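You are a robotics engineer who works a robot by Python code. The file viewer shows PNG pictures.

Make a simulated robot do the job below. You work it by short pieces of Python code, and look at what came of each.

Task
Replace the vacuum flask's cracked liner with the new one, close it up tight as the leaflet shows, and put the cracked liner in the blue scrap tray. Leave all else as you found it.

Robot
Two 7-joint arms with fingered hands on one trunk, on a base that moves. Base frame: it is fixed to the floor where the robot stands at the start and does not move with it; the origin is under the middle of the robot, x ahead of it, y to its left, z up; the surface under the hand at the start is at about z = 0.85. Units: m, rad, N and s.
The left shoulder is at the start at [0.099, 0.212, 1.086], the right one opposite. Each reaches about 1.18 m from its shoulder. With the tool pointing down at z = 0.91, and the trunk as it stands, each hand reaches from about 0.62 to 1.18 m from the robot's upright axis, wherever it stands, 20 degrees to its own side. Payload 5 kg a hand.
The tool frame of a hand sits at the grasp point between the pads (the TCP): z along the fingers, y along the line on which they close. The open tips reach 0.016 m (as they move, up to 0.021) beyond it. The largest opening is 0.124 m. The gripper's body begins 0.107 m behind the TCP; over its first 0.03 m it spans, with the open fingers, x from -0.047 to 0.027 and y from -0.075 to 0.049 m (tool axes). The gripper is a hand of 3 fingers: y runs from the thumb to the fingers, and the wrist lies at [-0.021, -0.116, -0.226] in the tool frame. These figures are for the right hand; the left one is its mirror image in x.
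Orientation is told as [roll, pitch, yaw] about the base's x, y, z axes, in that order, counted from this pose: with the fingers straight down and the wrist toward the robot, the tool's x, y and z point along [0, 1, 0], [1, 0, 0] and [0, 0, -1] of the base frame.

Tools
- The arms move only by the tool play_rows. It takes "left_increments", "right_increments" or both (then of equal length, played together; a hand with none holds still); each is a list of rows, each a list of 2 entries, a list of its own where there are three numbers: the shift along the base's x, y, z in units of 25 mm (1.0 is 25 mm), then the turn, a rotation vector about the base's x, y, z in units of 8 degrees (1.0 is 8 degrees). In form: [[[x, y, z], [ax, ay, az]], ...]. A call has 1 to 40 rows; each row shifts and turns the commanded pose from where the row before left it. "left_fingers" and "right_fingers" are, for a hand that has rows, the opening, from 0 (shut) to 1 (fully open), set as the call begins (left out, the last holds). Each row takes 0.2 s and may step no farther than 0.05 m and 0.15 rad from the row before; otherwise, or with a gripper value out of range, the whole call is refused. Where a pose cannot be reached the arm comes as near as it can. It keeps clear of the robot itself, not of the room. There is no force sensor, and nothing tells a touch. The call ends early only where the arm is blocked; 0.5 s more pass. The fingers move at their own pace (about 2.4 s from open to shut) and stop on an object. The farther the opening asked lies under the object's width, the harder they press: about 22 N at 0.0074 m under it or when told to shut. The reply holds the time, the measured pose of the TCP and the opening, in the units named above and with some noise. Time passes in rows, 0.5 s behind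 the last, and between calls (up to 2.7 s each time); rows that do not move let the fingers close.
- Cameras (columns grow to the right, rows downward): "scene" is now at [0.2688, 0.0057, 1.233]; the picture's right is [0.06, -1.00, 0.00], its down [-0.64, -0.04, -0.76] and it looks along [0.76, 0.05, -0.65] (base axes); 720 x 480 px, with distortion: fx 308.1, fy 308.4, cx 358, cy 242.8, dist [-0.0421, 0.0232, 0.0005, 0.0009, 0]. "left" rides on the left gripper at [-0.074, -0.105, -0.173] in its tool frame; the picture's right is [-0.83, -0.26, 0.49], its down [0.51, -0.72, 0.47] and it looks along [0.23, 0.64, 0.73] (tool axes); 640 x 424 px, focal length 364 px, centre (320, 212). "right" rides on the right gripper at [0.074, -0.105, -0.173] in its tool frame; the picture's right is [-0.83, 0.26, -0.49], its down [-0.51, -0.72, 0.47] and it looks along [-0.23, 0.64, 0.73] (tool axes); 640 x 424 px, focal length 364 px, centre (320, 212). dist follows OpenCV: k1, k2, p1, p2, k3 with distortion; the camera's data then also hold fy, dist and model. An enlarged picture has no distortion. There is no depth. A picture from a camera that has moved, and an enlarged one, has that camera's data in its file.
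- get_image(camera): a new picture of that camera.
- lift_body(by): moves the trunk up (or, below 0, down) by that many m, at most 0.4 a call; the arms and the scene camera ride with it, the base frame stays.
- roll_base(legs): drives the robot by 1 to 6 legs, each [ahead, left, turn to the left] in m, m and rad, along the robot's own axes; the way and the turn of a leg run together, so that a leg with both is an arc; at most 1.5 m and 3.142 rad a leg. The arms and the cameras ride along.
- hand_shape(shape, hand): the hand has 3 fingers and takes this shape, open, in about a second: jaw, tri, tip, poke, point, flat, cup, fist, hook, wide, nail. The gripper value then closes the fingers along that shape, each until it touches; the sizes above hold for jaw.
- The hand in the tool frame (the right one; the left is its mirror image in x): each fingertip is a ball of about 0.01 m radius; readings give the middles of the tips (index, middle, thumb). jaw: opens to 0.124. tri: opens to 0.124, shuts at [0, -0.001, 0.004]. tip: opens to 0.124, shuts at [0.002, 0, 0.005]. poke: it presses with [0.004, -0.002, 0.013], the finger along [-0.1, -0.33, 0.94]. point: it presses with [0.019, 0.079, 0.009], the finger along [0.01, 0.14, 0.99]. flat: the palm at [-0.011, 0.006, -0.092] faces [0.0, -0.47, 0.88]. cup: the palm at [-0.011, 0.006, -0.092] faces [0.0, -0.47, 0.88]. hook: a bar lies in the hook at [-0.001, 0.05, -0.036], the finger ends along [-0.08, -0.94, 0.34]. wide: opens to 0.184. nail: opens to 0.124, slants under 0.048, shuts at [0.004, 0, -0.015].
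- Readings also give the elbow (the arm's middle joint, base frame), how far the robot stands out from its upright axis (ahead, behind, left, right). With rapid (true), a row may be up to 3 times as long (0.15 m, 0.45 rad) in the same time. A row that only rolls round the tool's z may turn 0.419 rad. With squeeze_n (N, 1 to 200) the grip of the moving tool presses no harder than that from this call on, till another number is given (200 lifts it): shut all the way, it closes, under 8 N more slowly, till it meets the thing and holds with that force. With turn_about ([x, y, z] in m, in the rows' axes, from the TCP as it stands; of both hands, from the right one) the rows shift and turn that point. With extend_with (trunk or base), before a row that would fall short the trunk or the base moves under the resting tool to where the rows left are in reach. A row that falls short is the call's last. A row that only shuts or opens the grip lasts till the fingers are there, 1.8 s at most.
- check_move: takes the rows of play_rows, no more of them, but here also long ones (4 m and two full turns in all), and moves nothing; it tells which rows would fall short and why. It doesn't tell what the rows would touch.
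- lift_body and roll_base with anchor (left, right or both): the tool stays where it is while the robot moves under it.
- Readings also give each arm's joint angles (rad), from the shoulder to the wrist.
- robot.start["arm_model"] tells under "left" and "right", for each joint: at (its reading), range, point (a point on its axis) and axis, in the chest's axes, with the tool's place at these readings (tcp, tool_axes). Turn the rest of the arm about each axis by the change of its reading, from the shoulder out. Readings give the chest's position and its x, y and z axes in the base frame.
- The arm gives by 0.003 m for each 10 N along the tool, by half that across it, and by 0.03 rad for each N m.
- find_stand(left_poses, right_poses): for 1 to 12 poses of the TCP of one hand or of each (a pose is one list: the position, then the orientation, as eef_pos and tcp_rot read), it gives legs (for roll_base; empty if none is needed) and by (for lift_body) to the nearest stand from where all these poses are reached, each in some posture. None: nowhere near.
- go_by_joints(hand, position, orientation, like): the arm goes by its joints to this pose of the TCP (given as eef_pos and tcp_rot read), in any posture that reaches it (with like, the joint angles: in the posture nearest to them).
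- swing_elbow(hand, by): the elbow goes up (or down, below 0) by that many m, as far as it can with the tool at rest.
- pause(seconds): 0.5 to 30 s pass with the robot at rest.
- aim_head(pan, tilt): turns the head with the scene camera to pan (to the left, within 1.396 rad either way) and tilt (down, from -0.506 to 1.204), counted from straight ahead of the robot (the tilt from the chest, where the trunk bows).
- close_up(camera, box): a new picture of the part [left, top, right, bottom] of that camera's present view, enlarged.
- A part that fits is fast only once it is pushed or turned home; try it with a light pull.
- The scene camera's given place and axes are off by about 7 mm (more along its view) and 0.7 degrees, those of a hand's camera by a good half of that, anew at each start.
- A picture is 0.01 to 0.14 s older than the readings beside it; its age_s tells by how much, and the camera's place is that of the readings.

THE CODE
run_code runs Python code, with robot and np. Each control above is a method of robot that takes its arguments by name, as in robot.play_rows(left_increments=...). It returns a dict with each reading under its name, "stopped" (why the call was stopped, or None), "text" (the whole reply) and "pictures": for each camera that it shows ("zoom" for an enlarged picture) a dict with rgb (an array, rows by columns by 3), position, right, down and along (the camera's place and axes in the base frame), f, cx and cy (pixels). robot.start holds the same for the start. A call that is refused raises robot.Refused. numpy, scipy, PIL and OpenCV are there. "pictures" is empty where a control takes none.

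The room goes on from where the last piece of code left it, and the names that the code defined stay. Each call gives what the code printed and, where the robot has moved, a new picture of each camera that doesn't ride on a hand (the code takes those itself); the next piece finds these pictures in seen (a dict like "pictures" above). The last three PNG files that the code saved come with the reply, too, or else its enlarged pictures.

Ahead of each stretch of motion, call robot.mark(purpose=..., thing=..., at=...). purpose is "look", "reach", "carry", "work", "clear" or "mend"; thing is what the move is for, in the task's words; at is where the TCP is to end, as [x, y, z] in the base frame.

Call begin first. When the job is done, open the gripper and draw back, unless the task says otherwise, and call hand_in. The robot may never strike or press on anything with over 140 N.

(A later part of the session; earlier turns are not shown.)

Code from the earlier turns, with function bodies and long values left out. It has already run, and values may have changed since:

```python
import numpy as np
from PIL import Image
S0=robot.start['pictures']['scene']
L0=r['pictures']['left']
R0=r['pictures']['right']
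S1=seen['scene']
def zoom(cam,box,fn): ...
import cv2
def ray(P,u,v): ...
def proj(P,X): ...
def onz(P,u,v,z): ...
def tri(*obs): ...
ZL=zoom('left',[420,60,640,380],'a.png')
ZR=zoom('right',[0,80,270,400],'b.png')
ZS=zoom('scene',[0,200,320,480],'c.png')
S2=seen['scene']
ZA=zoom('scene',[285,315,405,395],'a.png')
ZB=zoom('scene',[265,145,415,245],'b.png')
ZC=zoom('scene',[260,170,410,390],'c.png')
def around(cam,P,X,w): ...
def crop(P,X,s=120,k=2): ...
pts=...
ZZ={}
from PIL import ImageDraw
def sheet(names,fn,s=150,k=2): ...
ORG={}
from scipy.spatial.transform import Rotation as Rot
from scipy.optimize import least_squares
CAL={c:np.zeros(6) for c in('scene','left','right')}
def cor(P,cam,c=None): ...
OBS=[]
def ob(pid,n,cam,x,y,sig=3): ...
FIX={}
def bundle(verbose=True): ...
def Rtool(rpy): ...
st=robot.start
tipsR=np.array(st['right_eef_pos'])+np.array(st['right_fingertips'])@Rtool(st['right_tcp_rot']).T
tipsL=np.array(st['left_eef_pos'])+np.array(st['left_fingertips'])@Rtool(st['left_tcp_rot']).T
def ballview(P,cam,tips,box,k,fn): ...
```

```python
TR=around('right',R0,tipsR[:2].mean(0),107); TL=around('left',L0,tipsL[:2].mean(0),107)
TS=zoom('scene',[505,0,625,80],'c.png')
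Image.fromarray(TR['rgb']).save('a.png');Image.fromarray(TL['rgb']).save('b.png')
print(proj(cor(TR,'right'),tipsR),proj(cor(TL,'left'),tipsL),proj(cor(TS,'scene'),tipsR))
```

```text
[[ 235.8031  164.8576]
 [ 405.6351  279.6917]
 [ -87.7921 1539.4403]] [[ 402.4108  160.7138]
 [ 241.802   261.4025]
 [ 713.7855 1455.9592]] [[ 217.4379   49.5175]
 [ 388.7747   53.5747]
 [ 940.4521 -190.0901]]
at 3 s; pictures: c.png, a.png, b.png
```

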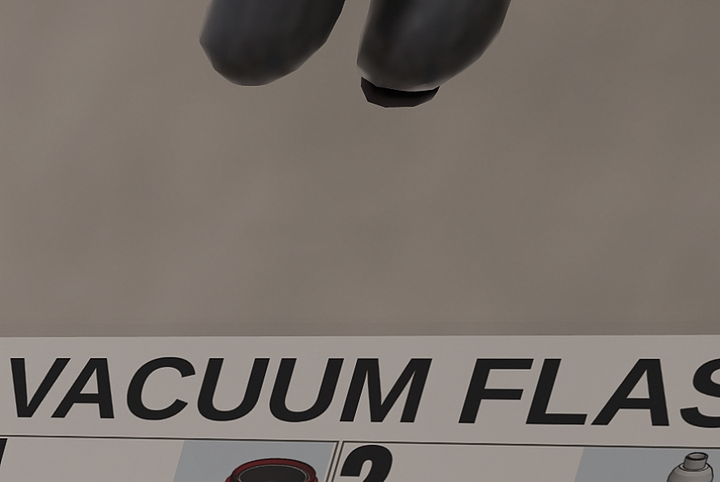

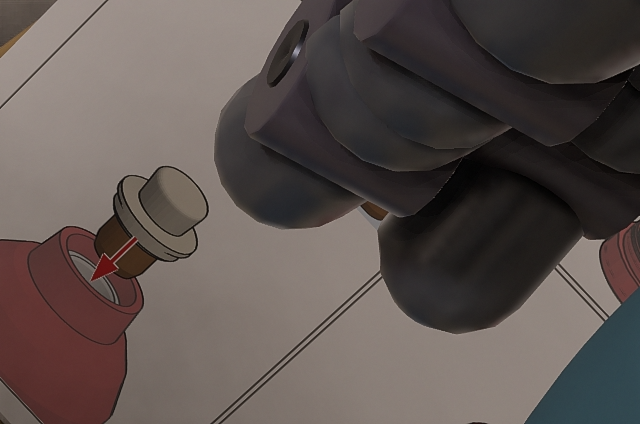

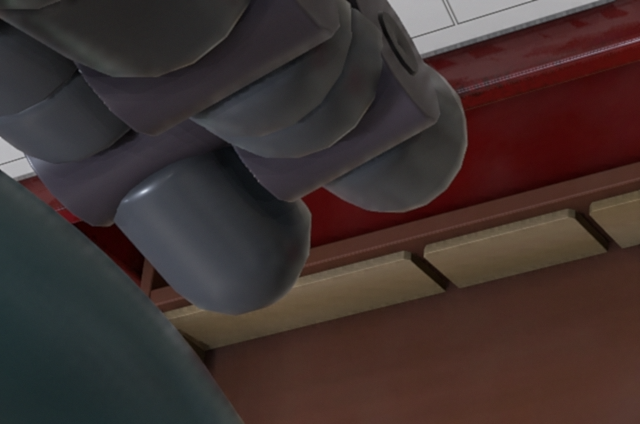

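```python
TOB=[] # (cam,P,hand,pos,R,tip,idx,u,v,sig)
def tob(cam,P,hand,rd,idx,u,v,s):
    TOB.append((cam,P,hand,np.array(rd[hand+'_eef_pos']),Rtool(rd[hand+'_tcp_rot']),np.array(rd[hand+'_fingertips'][idx]),idx,u,v,s))
tob('right',TR,'right',st,0,293,151,4);tob('right',TR,'right',st,1,457,256,4)
tob('left',TL,'left',st,0,389,135,4);tob('left',TL,'left',st,1,233,236,4)
tob('scene',S1,'right',st,0,235+224/7-.5,540/7-.5,.6);tob('scene',S1,'right',st,1,235+379/7-.5,545/7-.5,.6);tob('scene',S1,'right',st,2,235+580/7-.5,425/7-.5,1.2)
tob('scene',TS,'right',st,0,260,27,5);tob('scene',TS,'right',st,1,420,33,5)
VOFF=np.zeros(6); EXTRA=[]
def bundle(verbose=True):
    global VOFF
    ids=sorted({o[0] for o in OBS}-set(FIX)); cams=['scene','left','right']
    X0=[tri(*[(cor(o[2],o[1]),o[3],o[4]) for o in OBS if o[0]==i])[0] for i in ids]
    sg=np.array([.004,.004,.007,.007,.007,.007]); n0=24
    def res(x):
        out=[]
        C={c:x[6*k:6*k+6] for k,c in enumerate(cams)}
        for pid,cam,P,u,v,s in OBS:
            X=FIX[pid] if pid in FIX else x[n0+3*ids.index(pid):n0+3+3*ids.index(pid)]
            out+=list((proj(cor(P,cam,C[cam]),X)[0]-[u,v])/s)
        for cam,P,hand,p,R,t,idx,u,v,s in TOB:
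            o=(x[18:21] if idx<2 else x[21:24])*([-1,1,1] if hand=='left' else [1,1,1])
            out+=list((proj(cor(P,cam,C[cam]),p+R@(t+o))[0]-[u,v])/s)
        for c in cams: out+=list(C[c]/(sg*(1 if c=='scene' else .55)))
        out+=list(x[18:24]/np.array([.0007,.003,.004,.002,.003,.004]))
        for f in EXTRA: out+=list(f({i:x[n0+3*k:n0+3+3*k] for k,i in enumerate(ids)},C))
        return np.array(out)
    s=least_squares(res,np.concatenate([CAL[c] for c in cams]+[VOFF]+X0),x_scale=1e-3)
    for k,c in enumerate(cams): CAL[c]=s.x[6*k:6*k+6]
    VOFF=s.x[18:24]
    cov=np.linalg.inv(s.jac.T@s.jac); sd=np.sqrt(np.diag(cov))
    PT={i:s.x[n0+3*k:n0+3+3*k] for k,i in enumerate(ids)}
    if verbose:
        for k,c in enumerate(cams): print(c,CAL[c],sd[6*k:6*k+6])
        print('voff',VOFF)
        for k,i in enumerate(ids): print(i,PT[i],sd[n0+3*k:n0+3+3*k])
        print(np.round(s.fun[:2*len(OBS)+2*len(TOB)],1))
    return PT
EXTRA.append(lambda PT,C:[(PT['f1'][2]-0.85)/0.005])
PT=bundle()
def circ(c,r,z,n=72): 
    t=np.linspace(0,2*np.pi,n); return np.stack([c[0]+r*np.cos(t),c[1]+r*np.sin(t),np.full(n,z)],1)
def fitcirc(obs,z=None,c=None,r=None,x0=(0.6,0.07,0.05,0.9)):
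    # obs: list of (P corrected,[(u,v),..]); horizontal circle
    def un(x): return (x[:2] if c is None else np.array(c)),(x[2] if r is None else r),(x[3] if z is None else z)
    def res(x):
        cc,rr,zz=un(x); out=[]
        for P,uv in obs:
            for u,v in uv: out.append(np.linalg.norm(onz(P,u,v,zz)[:2]-cc)-rr)
        return np.array(out+list(1e-6*(x-np.array(x0))))
    s=least_squares(res,np.array(x0,float),x_scale=1e-3); cc,rr,zz=un(s.x); return cc,rr,zz,np.abs(s.fun).max()
A=cor(ZA,'scene');B=cor(ZB,'scene')
bot=[(165,316),(200,356),(250,388),(310,408),(370,412),(430,401),(490,376),(540,337),(570,298)]
top=[(133,200),(150,245),(185,294),(240,330),(300,349),(360,354),(420,346),(480,324),(530,292),(570,245),(591,200)]
for zt in (0.845,0.85,0.855):
    c,r,z,e=fitcirc([(A,bot)],z=zt); print('bottom',c,r,z,e); print(' top',fitcirc([(A,top)],c=c))
    fl=[(257,273),(275,297),(320,316),(370,321),(420,311),(460,290),(474,266)]
    print(' flange',fitcirc([(B,fl)],c=c,x0=(0.6,0.07,0.03,1.1)),fitcirc([(B,fl)],z=1.105))
```

```text
scene [-0.0058  0.0046  0.0114 -0.0014 -0.0016 -0.0042] [0.0015 0.002  0.0015 0.0043 0.0028 0.0022]
left [-0.0015  0.0008 -0.0079 -0.0029  0.0053 -0.0003] [0.0012 0.0013 0.002  0.003  0.0028 0.0025]
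right [-0.004  -0.0006  0.0012  0.0009  0.0015  0.0028] [0.0012 0.0012 0.0023 0.0027 0.0027 0.0022]
voff [-0.0007  0.0009 -0.0036 -0.0014 -0.0012 -0.0018]
blue [ 0.9159 -0.081   0.8623] [0.0037 0.0016 0.004 ]
brown [0.6493 0.2904 0.9431] [0.0019 0.0011 0.0024]
cap [ 0.5993 -0.055   0.8693] [0.0023 0.0011 0.0031]
f1 [ 0.8585 -0.1102  0.8496] [0.0031 0.0015 0.0034]
f2 [ 0.8543 -0.1204  0.85  ] [0.0032 0.0016 0.0036]
green [0.923  0.122  0.9731] [0.0036 0.0009 0.0035]
mouth [0.8537 0.0512 1.0791] [0.0025 0.0009 0.0022]
ytop [0.7351 0.2368 0.9084] [0.0022 0.001  0.0028]
[ 0.8 -0.7 -0.6  0.8  0.   0.3  0.   0.  -0.  -0.  -0.5  0.1  0.3  0.2
  0.5 -0.3 -0.8  0.3  0.1 -0.8 -0.1  0.5 -0.4  0.4  0.2 -0.5 -0.2 -0.1
  0.2  0.4  0.3 -0.4  0.2 -0.1 -0.1  0.1  0.3 -0.1 -0.1  0.3 -1.  -1.3
  0.2  1.3  0.5 -0.3 -0.7 -0.2 -0.9 -0.1  0.9  1.5 -0.3  0.1 -1.1 -0.5
  1.1 -0.7]
bottom [0.5962 0.0762] 0.05851218787128884 0.845 0.00021457557242588604
 top (array([0.5962, 0.0762]), np.float64(0.05891038609895497), np.float64(0.8671346755641042), np.float64(0.00040054505592222733))
 flange (array([0.5962, 0.0762]), np.float64(0.025321100561670407), np.float64(1.0955027435888292), np.float64(0.0017392244030073056)) (array([0.575 , 0.0731]), np.float64(0.023650483381280167), 1.105, np.float64(0.0010633300350961945))
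bottom [0.5922 0.0754] 0.05776669465756207 0.85 0.00021184150977632266
 top (array([0.5922, 0.0754]), np.float64(0.05815981588005576), np.float64(0.871852654383434), np.float64(0.00039544345336876147))
 flange (array([0.5922, 0.0754]), np.float64(0.02499849005654345), np.float64(1.0973111375801434), np.float64(0.0017170668618847196)) (array([0.575 , 0.0731]), np.float64(0.023650483381280167), 1.105, np.float64(0.0010633300350961945))
bottom [0.5882 0.0747] 0.057021201805053795 0.855 0.00020910754077684696
 top (array([0.5882, 0.0747]), np.float64(0.057409253395240036), np.float64(0.8765706482697682), np.float64(0.00039033924886351656))
 flange (array([0.5882, 0.0747]), np.float64(0.02467587872643137), np.float64(1.0991195304904837), np.float64(0.0016949071040914601)) (array([0.575 , 0.0731]), np.float64(0.023650483381280167), 1.105, np.float64(0.0010633300350961945))
at 3 s; pictures: none, as the robot has not moved
```

```python
FC=np.array([0.592,0.0754]); ZT=0.85
def sil(P,c,u,v):
    o,d=ray(P,u,v); t=np.dot(np.array(c)-o[:2],d[:2])/np.dot(d[:2],d[:2]); X=o+t*d
    return round(float(np.cross(np.append(d[:2]/np.linalg.norm(d[:2]),0),np.append(X[:2]-c,0))[2]),4),round(float(X[2]),4)
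for n,p in dict(knobL=(290,195),knobR=(437,190),knobbL=(299,255),knobbR=(431,255),flL=(257,273),flR=(474,266),neckL=(247,277),neckR=(484,270),neckbL=(238,368),neckbR=(498,360),shL=(208,378),shR=(527,375)).items(): print(n,sil(B,FC,*p))
Cc=cor(ZC,'scene')
for n,p in dict(bL=(273,175),bR=(479,172),b2L=(291,310),b2R=(473,310)).items(): print(n,sil(Cc,FC,*p))
print('knob bottom',fitcirc([(B,[(299,255),(320,274),(365,283),(410,273),(431,255)])],c=FC,r=0.0155,x0=(.6,.07,.015,1.1)))
print('neck bottom',fitcirc([(B,[(238,368),(260,397),(310,418),(370,424),(430,415),(480,391),(498,360)])],c=FC,x0=(.6,.07,.03,1.07)))
print('knob top far',fitcirc([(B,[(300,174),(330,162),(365,158),(400,163),(428,175)])],c=FC,r=0.0155,x0=(.6,.07,.015,1.12)))
ZLc=cor(ZL,'left');ZRc=cor(ZR,'right');ZSc=cor(ZS,'scene')
print('handle top corner',tri((Cc,240,155),(ZLc,489,313)))
print('handle top root',tri((Cc,277,156),(ZLc,543,301)))
print('handle low corner',tri((Cc,256,268),(ZLc,495,338)))
print('handle low root',tri((Cc,287,287),(ZLc,543,337)))
S2c=cor(S2,'scene');S1c=cor(S1,'scene');S0c=cor(S0,'scene')
print('table edge',[onz(S2c,u,v,ZT) for u,v in [(58,250),(200,327),(300,385),(450,466)]],[onz(A,u,v,ZT) for u,v in [(0,358),(100,410),(210,472)]])
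for z in (0.89,0.895,0.9): print('tray',z,[onz(S2c,u,v,z)[:2] for u,v in [(470,372),(603,447),(623,308),(526,274)]])
print('tray bottom',[onz(S2c,u,v,ZT)[:2] for u,v in [(468,398),(588,465)]])
print('tray corner',tri((ZSc,597,168),(ZRc,391,297)))
LC=PT['mouth'][:2]
for n,p in dict(nL=(492,60),nR=(604,60),nbL=(491,115),nbR=(601,120),bR=(655,195),b2R=(641,380)).items(): print('liner',n,sil(B,LC,*p))
a=around('scene',S2,[0.854,0.051,0.97],200); Image.fromarray(a['rgb']).save('a.png')
a=around('left',L0,[0.854,0.051,0.97],200); Image.fromarray(a['rgb']).save('b.png'); LL=a
a=around('right',R0,[0.854,0.051,0.97],200); Image.fromarray(a['rgb']).save('c.png'); LR=a
```

```text
knobL (0.0174, 1.1171)
knobR (-0.0158, 1.1176)
knobbL (0.0161, 1.1024)
knobbR (-0.0144, 1.1017)
flL (0.026, 1.0987)
flR (-0.0244, 1.0993)
neckL (0.0283, 1.098)
neckR (-0.0268, 1.0984)
neckbL (0.032, 1.0748)
neckbR (-0.0305, 1.0751)
shL (0.0393, 1.0731)
shR (-0.0376, 1.0717)
bL (0.0576, 1.0412)
bR (-0.0562, 1.0391)
b2L (0.0569, 0.9419)
b2R (-0.0582, 0.9365)
knob bottom (array([0.592 , 0.0754]), 0.0155, np.float64(1.1020293670166814), np.float64(0.001058428426869644))
neck bottom (array([0.592 , 0.0754]), np.float64(0.031147871072550924), np.float64(1.0746025409671502), np.float64(0.0009033488500462886))
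knob top far (array([0.592 , 0.0754]), 0.0155, np.float64(1.1194436292718375), np.float64(0.0010617816731133354))
handle top corner (array([0.62  , 0.1679, 1.0214]), [0.0005483751726896504, 0.0005483751726895803])
handle top root (array([0.6048, 0.1345, 1.0345]), [0.0035017906571020163, 0.003501790657101985])
handle low corner (array([0.6218, 0.168 , 0.9291]), [0.0009962201471719174, 0.000996220147171824])
handle low root (array([0.6015, 0.1359, 0.936 ]), [0.0046482816226449545, 0.004648281622644899])
table edge [array([0.7835, 0.792 , 0.85  ]), array([0.6052, 0.3249, 0.85  ]), array([0.5248, 0.1286, 0.85  ]), array([ 0.4496, -0.0644,  0.85  ])] [array([0.5379, 0.1548, 0.85  ]), array([0.5277, 0.1274, 0.85  ]), array([0.516 , 0.0986, 0.85  ])]
tray 0.89 [array([ 0.5448, -0.0949]), array([ 0.4701, -0.2171]), array([ 0.6966, -0.3652]), array([ 0.7719, -0.2373])]
tray 0.895 [array([ 0.541 , -0.0933]), array([ 0.4674, -0.2137]), array([ 0.6906, -0.3597]), array([ 0.7648, -0.2337])]
tray 0.9 [array([ 0.5372, -0.0916]), array([ 0.4647, -0.2104]), array([ 0.6846, -0.3541]), array([ 0.7577, -0.23  ])]
tray bottom [array([ 0.5343, -0.0982]), array([ 0.4701, -0.2174])]
tray corner (array([ 0.7632, -0.2357,  0.8944]), [0.0018963991904055138, 0.00189639919040547])
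liner nL (0.0209, 1.0736)
liner nR (-0.0228, 1.0746)
liner nbL (0.0209, 1.0516)
liner nbR (-0.023, 1.0507)
liner bR (-0.0466, 1.0211)
liner b2R (-0.047, 0.9363)
at 3 s; pictures: a.png, b.png, c.png
```

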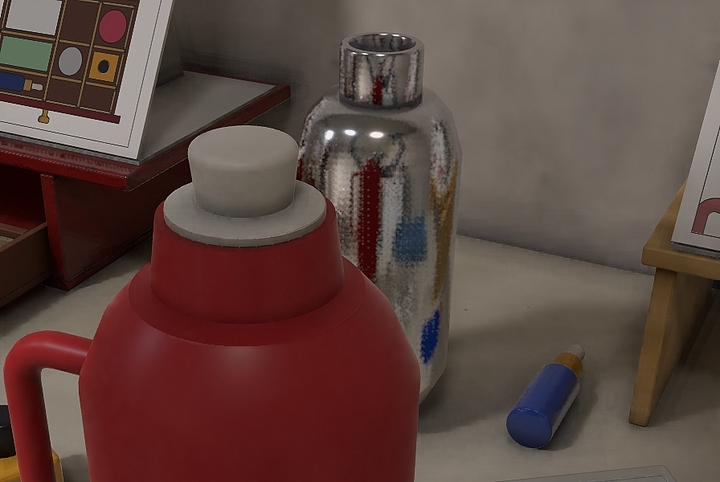

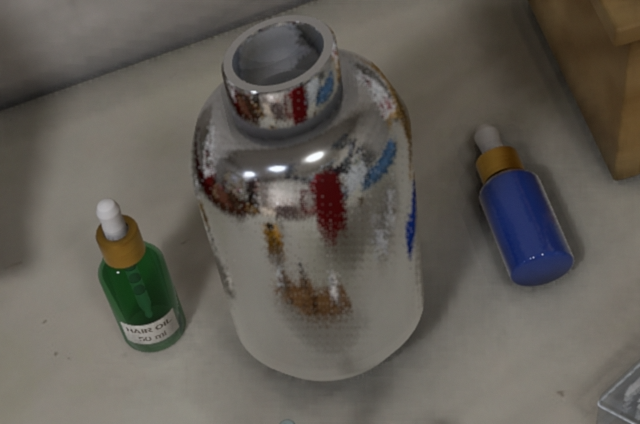

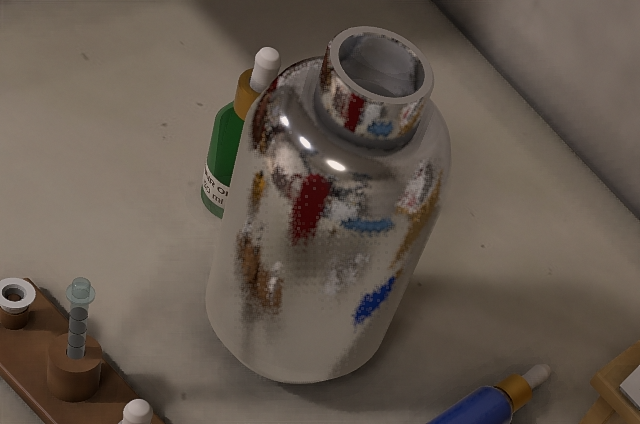

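```python
z=zoom('scene',[470,75,590,155],'a.png')
im=Image.fromarray(z['rgb']); g=np.clip(np.array(im.crop((100,120,480,380)).resize((1330,910),Image.BICUBIC)).astype(float)*2.0,0,255).astype(np.uint8); Image.fromarray(g).save('a.png')
z=zoom('right',[330,105,437,176],'b.png')
```

```text
at 3 s; pictures: a.png, b.png
```

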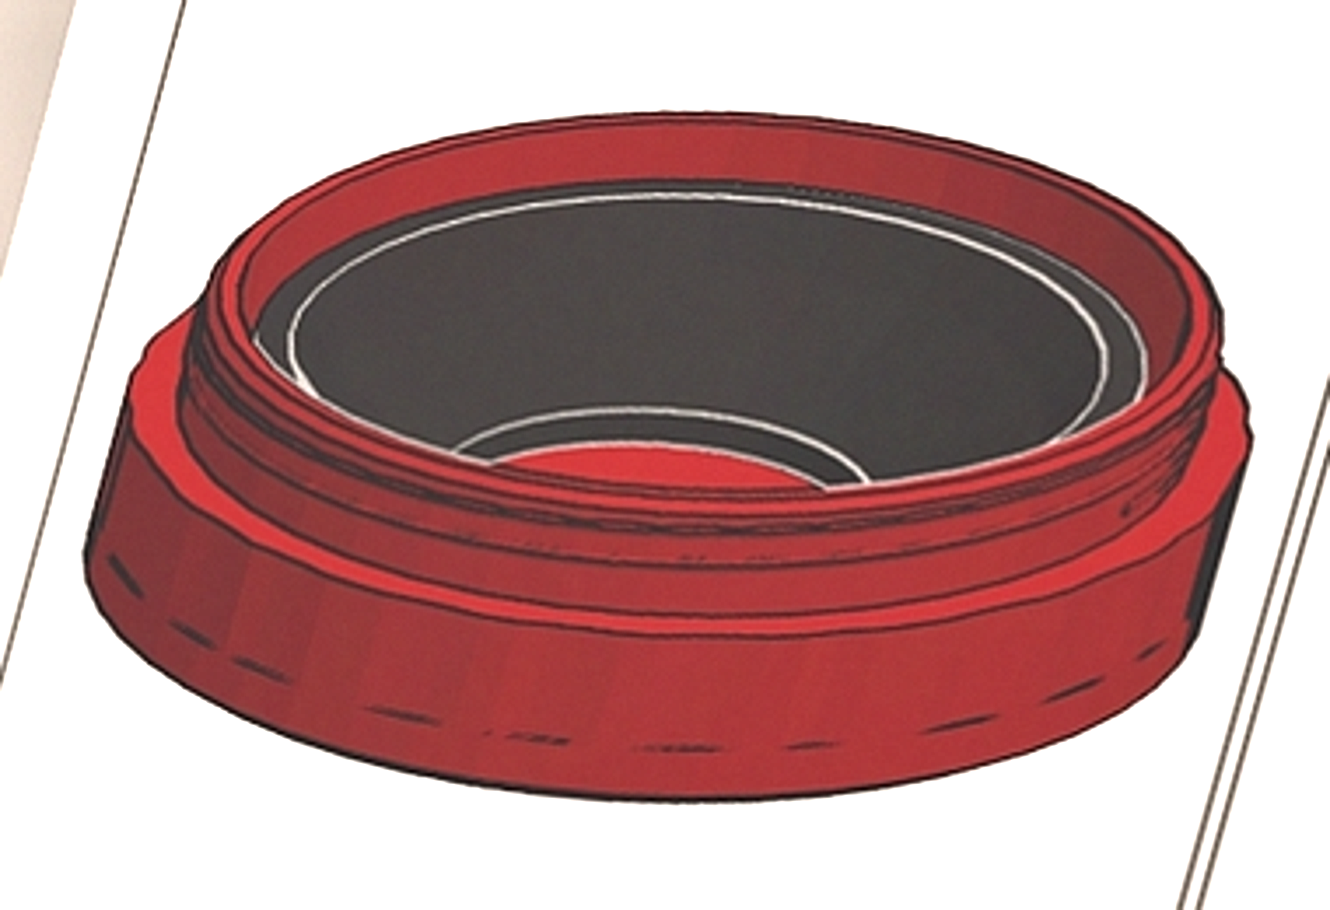

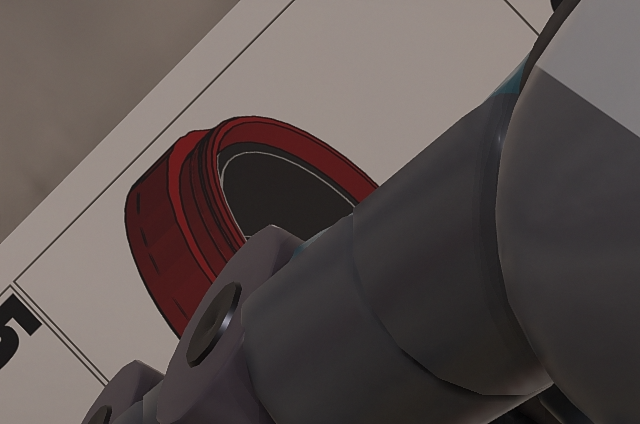

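```python
def topview(P,z=ZT,xr=(0.25,1.1),yr=(-0.65,0.45),res=0.001,grid=True):
    xs=np.arange(xr[1],xr[0],-res); ys=np.arange(yr[1],yr[0],-res)
    X,Y=np.meshgrid(xs,ys,indexing='ij'); W=np.stack([X.ravel(),Y.ravel(),np.full(X.size,z)],1)
    uv=proj(P,W).astype(np.float32); front=((W-P['position'])@P['along'])>0.05; uv[~front]=-10
    im=cv2.remap(P['rgb'],uv[:,0].reshape(X.shape),uv[:,1].reshape(X.shape),cv2.INTER_CUBIC)
    im=Image.fromarray(np.clip(im*1.3,0,255).astype(np.uint8)); d=ImageDraw.Draw(im)
    if grid:
        for x in np.arange(np.ceil(xr[0]*10)/10,xr[1],0.1): r_=(xr[1]-x)/res; d.line([0,r_,im.size[0],r_],fill=(0,200,0)); d.text((2,r_+2),'%.1f'%x,fill=(255,255,0))
        for y in np.arange(np.ceil(yr[0]*10)/10,yr[1],0.1): c_=(yr[1]-y)/res; d.line([c_,0,c_,im.size[1]],fill=(0,200,0)); d.text((c_+2,2),'%.1f'%y,fill=(255,255,0))
    return im
topview(S0c).save('a.png'); topview(cor(L0,'left')).save('b.png'); topview(cor(R0,'right')).save('c.png')
```

```text
at 3 s; pictures: a.png, b.png, c.png
```

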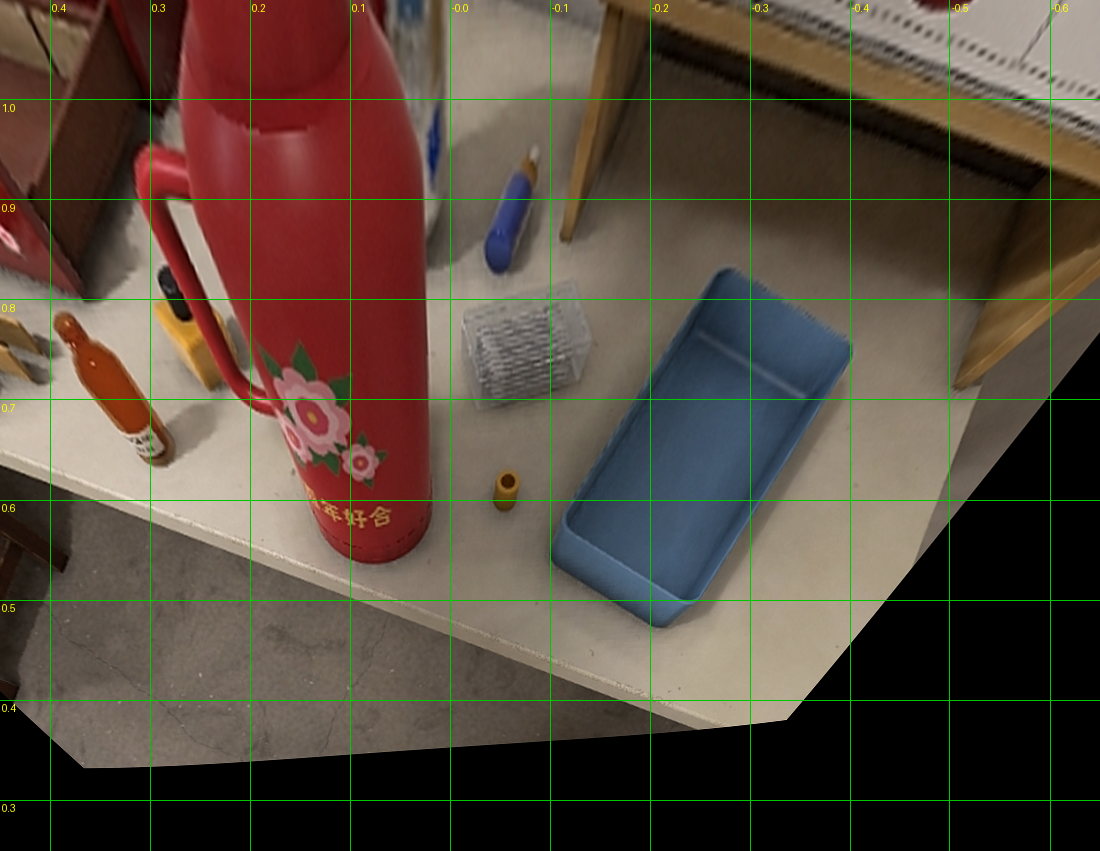

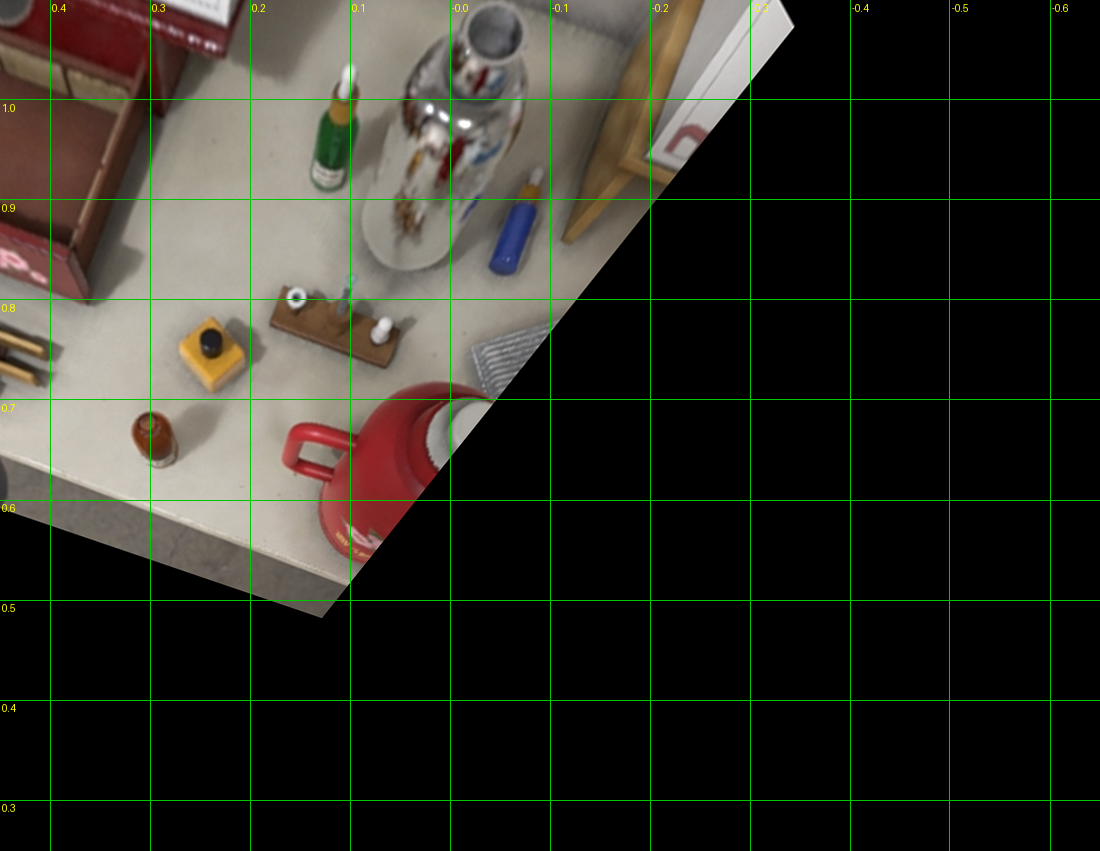

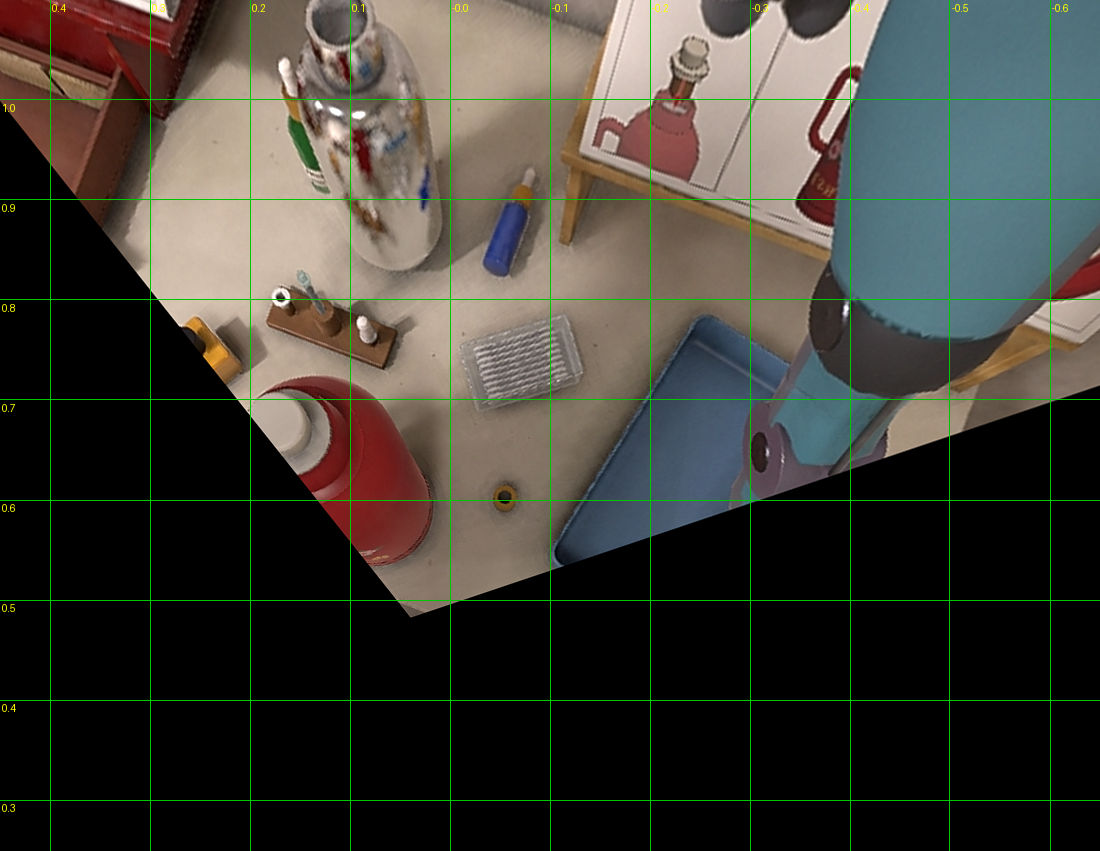

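```python
AM=robot.start['arm_model']
def rotm(a,t):
    K=np.array([[0,-a[2],a[1]],[a[2],0,-a[0]],[-a[1],a[0],0]]); return np.eye(3)+np.sin(t)*K+(1-np.cos(t))*K@K
AMn={h:dict(at=np.array(AM[h]['at']),rg=np.array(AM[h]['range']),pt=np.array(AM[h]['point']),ax=np.array([np.array(a)/np.linalg.norm(a) for a in AM[h]['axis']]),tcp=np.array(AM[h]['tcp']),R=Rot.from_matrix(np.array(AM[h]['tool_axes']).T).as_matrix()) for h in AM}
def fk(h,q,ch):
    m=AMn[h]; R=ch[1].copy(); t=ch[0].copy(); P=[];Ax=[]
    for i in range(7):
        P.append(R@m['pt'][i]+t); Ax.append(R@m['ax'][i])
        Ri=rotm(m['ax'][i],q[i]-m['at'][i]); t=t+R@(m['pt'][i]-Ri@m['pt'][i]); R=R@Ri
    return R@m['tcp']+t,R@m['R'],np.array(P),np.array(Ax)
def chest(rd): return np.array(rd['chest position']),np.array(rd['chest axes']).T
CH0=chest(st)
def chest_at(x,y,th,dz=0):
    Rz=rotm([0,0,1.],th); return Rz@CH0[0]+[x,y,dz],Rz@CH0[1]
def ik(h,p,R,ch,q0,it=60,w=0.0):
    m=AMn[h]; q=np.array(q0,float); lo,hi=m['rg'][:,0]+0.03,m['rg'][:,1]-0.03; mid=(lo+hi)/2
    for k in range(it):
        pp,RR,P,Ax=fk(h,q,ch); e=np.concatenate([p-pp,0.3*Rot.from_matrix(R@RR.T).as_rotvec()])
        if np.linalg.norm(e)<2e-4 and k>3: break
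        J=np.concatenate([np.cross(Ax,pp-P).T,0.3*Ax.T]); 
        g=-((q-mid)/(hi-mid))**5*0.15*(k<it-15)
        Wt=np.ones(7)
        for _ in range(2):
            Jw=J*Wt; Jp=Wt[:,None]*Jw.T@np.linalg.inv(Jw@Jw.T+1e-4*np.eye(6)); dq=Jp@e+(np.eye(7)-Jp@J)@g
            bad=((q+dq>hi)|(q+dq<lo)); 
            if not bad.any(): break
            Wt=np.where(bad,0.05,Wt)
        n=np.abs(dq).max(); q=np.clip(q+dq*min(1,0.3/max(n,1e-9)),lo,hi)
    pp,RR,P,Ax=fk(h,q,ch); err=np.linalg.norm(p-pp)+0.3*np.linalg.norm(Rot.from_matrix(R@RR.T).as_rotvec())
    return q,err,P
def Rdown(yaw): return Rtool([0,0,np.radians(yaw)])
def Rside(h,a,th,ph=0):
    a,th,ph=np.radians([a,th,ph]); z=np.array([np.cos(a)*np.cos(th),np.sin(a)*np.cos(th),-np.sin(th)]); up=np.array([np.cos(a)*np.sin(th),np.sin(a)*np.sin(th),np.cos(th)])
    x=up if h=='right' else -up; y=np.cross(z,x); R=np.stack([x,y,z],1)
    return R@rotm([0,0,1.],ph if h=='left' else -ph)
def rpy(R): return Rot.from_matrix(R@np.array([[0,1,0],[1,0,0],[0,0,-1.]])).as_euler('xyz')
def track(h,poses,ch,q0,step=0.04):
    q=np.array(q0); p,R,_,_=fk(h,q,ch); out=[]
    for p1,R1 in poses:
        rv=Rot.from_matrix(R1@R.T).as_rotvec(); n=int(max(np.linalg.norm(np.array(p1)-p)/step,np.linalg.norm(rv)/0.15))+1; worst=0
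        for k in range(1,n+1):
            q,e,P=ik(h,p+(np.array(p1)-p)*k/n,Rot.from_rotvec(rv*k/n).as_matrix()@R,ch,q,it=25); worst=max(worst,e)
        out.append((q.copy(),worst,P)); p,R=np.array(p1),R1
    return out
qL0=np.array(st['left_joint angles']);qR0=np.array(st['right_joint angles'])
print(fk('right',qR0,CH0)[2]); print(Rside('left',-30,5,6))
for stand in [(0,0,0),(-0.1,0,0),(-0.2,0,0),(-0.12,0.1,-0.2),(-0.15,0.15,-0.37),(-0.1,0.25,-0.37),(-0.2,0.1,-0.1)]:
    ch=chest_at(*stand); N=np.array([*FC,1.086])
    rng=[]
    for sgn in (1,-1):
        o=track('right',[(N,Rdown(sgn*y)) for y in range(0,260,10)],ch,qR0); k=next((i for i,x in enumerate(o) if x[1]>0.003 and i>0),len(o)); rng.append(sgn*10*(k-1))
    print(stand,'right yaw',rng)
    for a in (-21,-35,-50):
        R=Rside('left',a,8,6); p=np.array([*FC,0.872]); o=track('left',[(p-0.12*R[:,2]+[0,0,0.03],R),(p,R)],ch,qL0)
        print('   left',a,[round(x[1],3) for x in o],np.round(o[-1][0],2),o[-1][2][3])
```

```text
[[ 0.0983 -0.1285  1.0858]
 [ 0.0983 -0.2122  1.0858]
 [ 0.1209 -0.302   1.1955]
 [ 0.1989 -0.4894  1.4643]
 [ 0.2966 -0.3866  1.4983]
 [ 0.472  -0.143   1.5062]
 [ 0.5051 -0.143   1.4625]]
[[-0.0228  0.5052  0.8627]
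 [ 0.1339  0.8567 -0.4981]
 [-0.9907  0.1041 -0.0872]]
(0, 0, 0) right yaw [0, 0]
   left -21 [np.float64(0.428), np.float64(0.222)] [-1.12  2.43  1.2   2.48 -0.49 -1.98  2.97] [0.4735 0.4988 1.0036]
   left -35 [np.float64(0.397), np.float64(0.222)] [ 0.33  0.03 -0.33  2.48 -0.54 -0.76  1.76] [-0.0108  0.2148  0.6186]
   left -50 [np.float64(0.244), np.float64(0.174)] [ 0.37  0.18 -0.19  2.48  0.02 -0.71  1.51] [0.0097 0.2903 0.621 ]
(-0.1, 0, 0) right yaw [0, 0]
   left -21 [np.float64(0.246), np.float64(0.128)] [-1.12  2.46  1.32  2.35 -0.35 -1.98  2.97] [0.3829 0.4866 1.0058]
   left -35 [np.float64(0.21), np.float64(0.137)] [-1.12  2.31  1.29  2.39 -0.39 -1.65  2.97] [0.3371 0.5431 1.0134]
   left -50 [np.float64(0.132), np.float64(0.113)] [-1.12  2.14  1.31  2.39 -0.42 -1.23  2.97] [0.2804 0.5944 1.0246]
(-0.2, 0, 0) right yaw [0, 0]
   left -21 [np.float64(0.095), np.float64(0.127)] [-1.12  2.47  1.41  2.14 -0.27 -1.79  2.97] [0.2875 0.4809 1.0083]
   left -35 [np.float64(0.082), np.float64(0.121)] [-1.12  2.33  1.4   2.18 -0.3  -1.45  2.97] [0.2477 0.5323 1.0153]
   left -50 [np.float64(0.082), np.float64(0.121)] [-1.12  2.21  1.42  2.17 -0.33 -1.05  2.97] [0.2053 0.5747 1.024 ]
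(-0.12, 0.1, -0.2) right yaw [0, 0]
   left -21 [np.float64(0.225), np.float64(0.166)] [-1.12  2.43  1.36  2.31 -0.33 -1.98  2.97] [0.4451 0.4926 1.0086]
   left -35 [np.float64(0.23), np.float64(0.13)] [-1.12  2.33  1.31  2.37 -0.36 -1.85  2.97] [0.4219 0.5365 1.0128]
   left -50 [np.float64(0.166), np.float64(0.128)] [-1.12  2.16  1.31  2.39 -0.4  -1.45  2.97] [0.3752 0.602  1.0233]
(-0.15, 0.15, -0.37) right yaw [0, 0]
   left -21 [np.float64(0.2), np.float64(0.183)] [-1.12  2.32  1.39  2.28 -0.29 -1.98  2.97] [0.458  0.4894 1.0157]
   left -35 [np.float64(0.217), np.float64(0.131)] [-1.12  2.23  1.34  2.35 -0.32 -1.89  2.97] [0.44   0.53   1.0197]
   left -50 [np.float64(0.154), np.float64(0.046)] [ 0.59  0.2  -0.11  2.34 -0.33 -0.84  1.84] [0.0652 0.3886 0.6147]
(-0.1, 0.25, -0.37) right yaw [0, 0]
   left -21 [np.float64(0.266), np.float64(0.255)] [-1.12  2.54  1.4   2.22 -0.32 -1.98  2.97] [0.5341 0.4915 1.005 ]
   left -35 [np.float64(0.215), np.float64(0.147)] [-1.12  2.47  1.36  2.29 -0.33 -1.98  2.97] [0.5284 0.5205 1.0062]
   left -50 [np.float64(0.206), np.float64(0.121)] [-1.12  2.34  1.32  2.35 -0.36 -1.76  2.97] [0.5109 0.5804 1.0118]
(-0.2, 0.1, -0.1) right yaw [0, 0]
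   left -21 [np.float64(0.114), np.float64(0.135)] [-1.12  2.54  1.42  2.1  -0.25 -1.93  2.97] [0.3469 0.5018 1.0057]
   left -35 [np.float64(0.083), np.float64(0.123)] [-1.12  2.43  1.4   2.16 -0.29 -1.63  2.97] [0.3248 0.5447 1.0098]
   left -50 [np.float64(0.081), np.float64(0.12)] [-1.12  2.3   1.41  2.17 -0.32 -1.25  2.97] [0.2879 0.5994 1.0178]
at 3 s; pictures: none, as the robot has not moved
```

```python
rng_=np.random.default_rng(0)
def allik(h,p,R,ch,n=14):
    m=AMn[h]; out=[]
    for k in range(n):
        q0=rng_.uniform(m['rg'][:,0]*0.8,m['rg'][:,1]*0.8); q0[3]=1.8
        q,e,P=ik(h,np.array(p),R,ch,q0,it=45)
        if e<0.002: out.append((float(np.min(np.minimum(q-m['rg'][:,0],m['rg'][:,1]-q))),q,P))
    out.sort(key=lambda x:-x[0]); return out
import time; t0=time.time()
for stand in [(-0.2,0,0),(-0.3,0,0),(-0.25,0.1,-0.2),(-0.25,-0.1,0)]:
    ch=chest_at(*stand); N=np.array([*FC,1.086]); print(stand)
    q=track('right',[(N,Rdown(0))],ch,qR0)[0][0]; rg=[]
    for sgn in (1,-1):
        o=track('right',[(N,Rdown(sgn*y)) for y in range(0,260,10)],ch,q); k=next((i for i,x in enumerate(o) if x[1]>0.003 and i>0),len(o)); rg.append(sgn*10*(k-1))
    print('  right yaw',rg,np.round(q,2))
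    for a in (-21,-40):
        o=allik('left',[*FC,0.872],Rside('left',a,8,6),ch,8)
        for x in o[:3]: print('   left',a,round(x[0],2),np.round(x[1],2),x[2][3])
print(time.time()-t0)
print(robot.find_stand(left_poses=[[*FC,0.872,*rpy(Rside('left',-25,8,6))]],right_poses=[[*FC,1.086,0,0,y] for y in (-1,0,1,2)])['text'])
```

```text
(-0.2, 0, 0)
  right yaw [0, 0] [-0.73  2.54  1.78  1.73 -1.93  1.63 -1.81]
   left -21 0.38 [ 0.78 -0.02 -0.36  2.11 -0.81 -0.96  2.03] [0.0016 0.189  0.6178]
   left -21 0.32 [ 1.32  0.59 -1.08  2.11  2.54  1.54 -0.43] [0.1742 0.4521 0.7759]
   left -40 0.36 [ 0.82  0.26 -0.36  2.15 -0.32 -0.83  1.96] [0.0196 0.3234 0.6354]
   left -40 0.36 [ 1.07  0.63 -0.75  2.15 -0.44 -1.01  2.5 ] [0.0933 0.4742 0.7351]
   left -40 0.17 [ 2.25  0.75 -2.17  2.15 -0.33 -1.4  -2.83] [0.2691 0.5157 1.0847]
(-0.3, 0, 0)
  right yaw [0, 0] [-0.75  2.54  1.77  1.5  -1.98  1.54 -1.95]
   left -21 0.41 [ 0.97  0.   -0.35  1.87 -0.78 -0.93  2.11] [-0.0124  0.2008  0.6451]
   left -21 0.34 [ 0.94 -0.06 -0.29  1.87 -0.79 -0.87  2.04] [-0.0224  0.1704  0.6427]
   left -21 0.34 [ 0.94 -0.06 -0.29  1.87  2.36  0.87 -1.1 ] [-0.0225  0.1698  0.6427]
   left -40 0.61 [ 1.04  0.33 -0.46  1.91 -0.32 -0.78  2.13] [0.0097 0.3532 0.6792]
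   left -40 0.55 [ 1.18  0.53 -0.71  1.91 -0.38 -0.87  2.45] [0.0443 0.4335 0.739 ]
   left -40 0.27 [ 0.92 -0.13 -0.06  1.91 -0.07 -0.67  1.36] [-0.0339  0.1477  0.6408]
(-0.25, 0.1, -0.2)
  right yaw [0, 0] [-0.55  2.54  1.49  1.62 -1.78  1.32 -1.92]
   left -21 0.5 [ 0.94  0.19 -0.47  2.02 -0.88 -1.23  2.3 ] [0.0731 0.3251 0.6446]
   left -21 0.5 [ 1.05  0.36 -0.64  2.02 -0.8  -1.39  2.44] [0.1238 0.3894 0.6804]
   left -21 0.5 [ 0.89  0.09 -0.39  2.02  2.23  1.14 -0.92] [0.0477 0.2871 0.6333]
   left -40 0.33 [ 0.79 -0.07 -0.08  2.08 -0.36 -0.75  1.62] [-0.0093  0.2282  0.6208]
   left -40 0.23 [ 0.93  0.43 -0.47  2.08  2.63  0.99 -0.86] [0.0839 0.4342 0.673 ]
   left -40 0.21 [ 0.79 -0.19 -0.01  2.08 -0.29 -0.71  1.44] [-0.0234  0.1769  0.6274]
(-0.25, -0.1, 0)
  right yaw [0, 0] [-0.45  2.54  1.37  1.59 -1.74  1.36 -1.65]
   left -21 0.46 [ 0.95  0.41 -0.46  2.05 -0.6  -1.08  2.33] [0.0189 0.2864 0.673 ]
   left -21 0.43 [ 0.83  0.03 -0.16  2.05 -0.58 -0.84  1.9 ] [-0.0229  0.1198  0.6237]
   left -21 0.32 [ 0.87  0.21 -0.29  2.05  2.54  0.95 -1.03] [-0.007   0.202   0.6375]
   left -40 0.47 [ 0.85  0.34 -0.19  2.05 -0.07 -0.71  1.83] [-0.0179  0.2652  0.6515]
   left -40 0.47 [ 0.88  0.44 -0.27  2.05 -0.13 -0.72  2.  ] [-0.0116  0.3074  0.671 ]
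   left -40 0.47 [ 0.83  0.19 -0.08  2.05  0.04 -0.71  1.57] [-0.0234  0.1975  0.6316]
13.584037780761719
legs: [[-0.075, 0.0, 0.0]]
by: 0.0
at 3 s; pictures: scene
```

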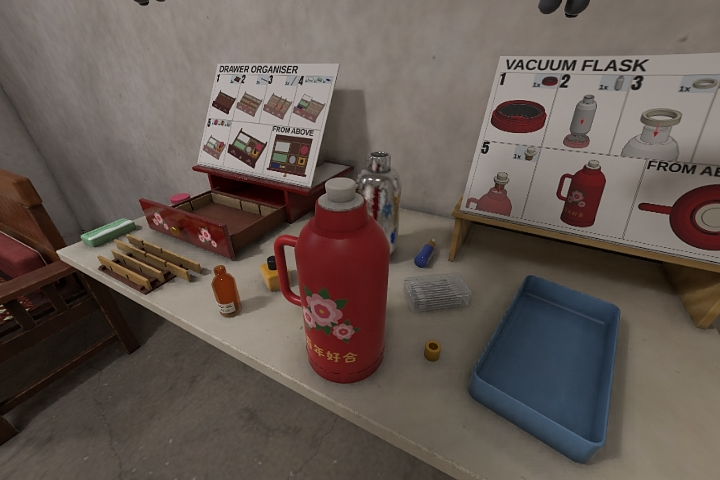

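```python
def ik(h,p,R,ch,q0,it=60,ns=0.03):
    m=AMn[h]; q=np.array(q0,float); lo,hi=m['rg'][:,0]+0.03,m['rg'][:,1]-0.03; q=np.clip(q,lo,hi)
    for k in range(it):
        pp,RR,P,Ax=fk(h,q,ch); e=np.concatenate([p-pp,0.3*Rot.from_matrix(R@RR.T).as_rotvec()])
        if np.linalg.norm(e)<1e-4 and k>3: break
        J=np.concatenate([np.cross(Ax,pp-P).T,0.3*Ax.T]); free=np.ones(7,bool); dq=np.zeros(7)
        for _ in range(4):
            Jf=J[:,free]; ef=e-J[:,~free]@dq[~free]
            dq[free]=np.linalg.solve(Jf.T@Jf+(1e-5+0.02*ef@ef)*np.eye(free.sum()),Jf.T@ef)
            bad=free&((q+dq>hi)|(q+dq<lo))
            if not bad.any(): break
            dq[bad]=np.clip(q+dq,lo,hi)[bad]-q[bad]; free&=~bad
        if k<3 and ns>0:
            n=np.linalg.svd(J)[2][-1]; g=np.exp(-(q-lo)/0.25)-np.exp(-(hi-q)/0.25); dq=dq+n*np.clip(n@g*0.5,-ns,ns)
        nn=np.abs(dq).max(); q=np.clip(q+dq*min(1,0.4/max(nn,1e-9)),lo,hi)
    pp,RR,P,Ax=fk(h,q,ch); err=np.linalg.norm(p-pp)+0.3*np.linalg.norm(Rot.from_matrix(R@RR.T).as_rotvec())
    return q,err,P
for stand in [(-0.1,0,0,0),(-0.2,0,0,0),(-0.3,0,0,0),(-0.2,0,0,0.1),(-0.2,0.15,-0.2,0),(-0.2,0.15,0,0.1)]:
    ch=chest_at(*stand); N=np.array([*FC,1.086]); print(stand)
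    o=track('right',[(N,Rdown(0))],ch,qR0)[0]; q=o[0]; rg=[]
    for sgn in (1,-1):
        oo=track('right',[(N,Rdown(sgn*y)) for y in range(0,260,10)],ch,q); k=next((i for i,x in enumerate(oo) if x[1]>0.003 and i>0),len(oo)); rg.append((sgn*10*(k-1),np.round(oo[k-1][0],2)))
    print('  right yaw',round(o[1],3),np.round(q,2),o[2][3],rg)
    for x in allik('right',N,Rdown(40),ch,10)[:3]: print('   R40',round(x[0],2),np.round(x[1],2),x[2][3])
    for a in (-25,):
        R=Rside('left',a,8,6); p=np.array([*FC,0.872]); o=track('left',[(p-0.10*R[:,2]+[0,0,0.03],R),(p,R)],ch,qL0)
        print('   left',a,[round(x[1],3) for x in o],np.round(o[-1][0],2),o[-1][2][3])
```

```text
(-0.1, 0, 0, 0)
  right yaw 0.159 [-0.26  2.54  1.29  1.96 -1.64  1.32 -1.56] [ 0.326  -0.4563  1.3373] [(0, array([-0.42,  2.54,  1.53,  1.96, -1.71,  1.44, -1.66])), (0, array([-0.42,  2.54,  1.53,  1.96, -1.71,  1.44, -1.66]))]
   R40 0.53 [ 2.44  0.54 -1.36  1.89  1.46 -1.32  0.71] [ 0.412  -0.4296  1.1947]
   R40 0.49 [ 2.23  0.48 -1.11  1.89  1.33 -1.52  0.67] [ 0.4367 -0.4048  1.1162]
   R40 0.21 [ 1.99  0.32 -0.79  1.89  1.13 -1.8   0.57] [ 0.4558 -0.3375  1.0136]
   left -25 [np.float64(0.134), np.float64(0.096)] [-1.12  2.4   1.29  2.4  -0.25 -1.88  2.97] [0.3674 0.5077 1.0079]
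(-0.2, 0, 0, 0)
  right yaw 0.163 [-0.44  2.54  1.48  1.77 -1.73  1.37 -1.79] [ 0.2619 -0.4553  1.2829] [(0, array([-0.69,  2.54,  1.88,  1.79, -1.88,  1.6 , -1.86])), (0, array([-0.69,  2.54,  1.88,  1.79, -1.88,  1.6 , -1.86]))]
   R40 0.38 [ 2.08  0.32 -0.89  1.62  1.15 -1.63  0.41] [ 0.3603 -0.3367  1.0499]
   R40 0.35 [ 2.33  0.45 -1.26  1.62 -1.74  1.35 -2.65] [ 0.339  -0.3892  1.1539]
   R40 0.3 [ 2.66  0.47 -1.73  1.62 -1.45  1.03 -2.64] [ 0.2965 -0.3982  1.2784]
   left -25 [np.float64(0.068), np.float64(0.089)] [-1.12  2.42  1.39  2.18 -0.15 -1.67  2.97] [0.2729 0.5013 1.0101]
(-0.3, 0, 0, 0)
  right yaw 0.219 [-0.48  2.54  1.48  1.62 -1.77  1.34 -1.89] [ 0.1702 -0.4553  1.2669] [(0, array([-0.48,  2.54,  1.48,  1.62, -1.77,  1.34, -1.89])), (0, array([-0.48,  2.54,  1.48,  1.62, -1.77,  1.34, -1.89]))]
   R40 0.61 [ 2.25  0.31 -1.13  1.29  1.32 -1.39  0.25] [ 0.2629 -0.3258  1.1236]
   R40 0.34 [ 2.03  0.14 -0.69  1.29  0.95 -1.66  0.13] [ 0.2729 -0.2548  1.0298]
   R40 0.32 [ 2.01  0.12 -0.65  1.29  0.91 -1.69  0.11] [ 0.2728 -0.2462  1.0229]
   left -25 [np.float64(0.063), np.float64(0.082)] [-1.12  2.48  1.45  1.93 -0.1  -1.48  2.97] [0.1894 0.4784 1.0092]
(-0.2, 0, 0, 0.1)
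  right yaw 0.165 [-0.45  2.54  1.21  1.86 -1.83  1.14 -1.63] [ 0.2688 -0.4571  1.3673] [(0, array([-0.6 ,  2.54,  1.53,  1.83, -1.84,  1.39, -1.81])), (0, array([-0.6 ,  2.54,  1.53,  1.83, -1.84,  1.39, -1.81]))]
   R40 0.65 [ 2.32  0.5  -1.46  1.7   1.37 -1.16  0.56] [ 0.3315 -0.4113  1.2402]
   R40 0.42 [ 1.9   0.34 -0.88  1.7   1.03 -1.58  0.39] [ 0.3448 -0.3439  1.0694]
   R40 0.09 [ 2.88  0.36 -2.22  1.7   1.86 -0.6   0.53] [ 0.2694 -0.3534  1.4552]
   left -25 [np.float64(0.131), np.float64(0.151)] [-1.12  2.44  1.26  2.11 -0.15 -1.61  2.97] [0.2774 0.494  1.1048]
(-0.2, 0.15, -0.2, 0)
  right yaw 0.157 [-0.61  2.54  1.63  1.75 -1.82  1.36 -1.96] [ 0.1885 -0.3933  1.2228] [(0, array([-0.31,  2.54,  1.23,  1.78, -1.64,  1.08, -1.91])), (0, array([-0.31,  2.54,  1.23,  1.78, -1.64,  1.08, -1.91]))]
   R40 0.62 [ 2.25  0.41 -1.14  1.57  1.45 -1.39  0.25] [ 0.264  -0.3247  1.1204]
   R40 0.39 [ 2.06  0.29 -0.85  1.57  1.23 -1.61  0.2 ] [ 0.2867 -0.2805  1.0415]
   R40 0.29 [ 1.98  0.22 -0.71  1.57  1.12 -1.72  0.16] [ 0.2953 -0.2493  1.0075]
   left -25 [np.float64(0.082), np.float64(0.099)] [-1.12  2.51  1.39  2.13 -0.14 -1.91  2.97] [0.38   0.5069 1.0056]
(-0.2, 0.15, 0, 0.1)
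  right yaw 0.0 [-0.47  2.48  1.25  1.88 -1.85  1.21 -1.85] [ 0.2588 -0.3294  1.3557] [(40, array([-0.55,  2.38,  1.32,  1.79, -1.51,  0.92, -2.77])), (-20, array([-0.58,  2.54,  1.38,  1.85, -1.93,  1.52, -1.55]))]
   R40 0.73 [ 2.22  0.76 -1.33  1.79  1.43 -1.2   0.35] [ 0.2693 -0.366   1.2025]
   R40 0.73 [ 2.21  0.76 -1.31  1.79  1.42 -1.22  0.35] [ 0.2704 -0.3649  1.1965]
   R40 0.31 [ 1.74  0.48 -0.61  1.79  1.06 -1.7   0.19] [ 0.2992 -0.2651  1.0175]
   left -25 [np.float64(0.169), np.float64(0.195)] [-1.12  2.54  1.29  2.09 -0.13 -1.52  2.97] [0.3027 0.6052 1.1013]
at 3 s; pictures: none, as the robot has not moved
```

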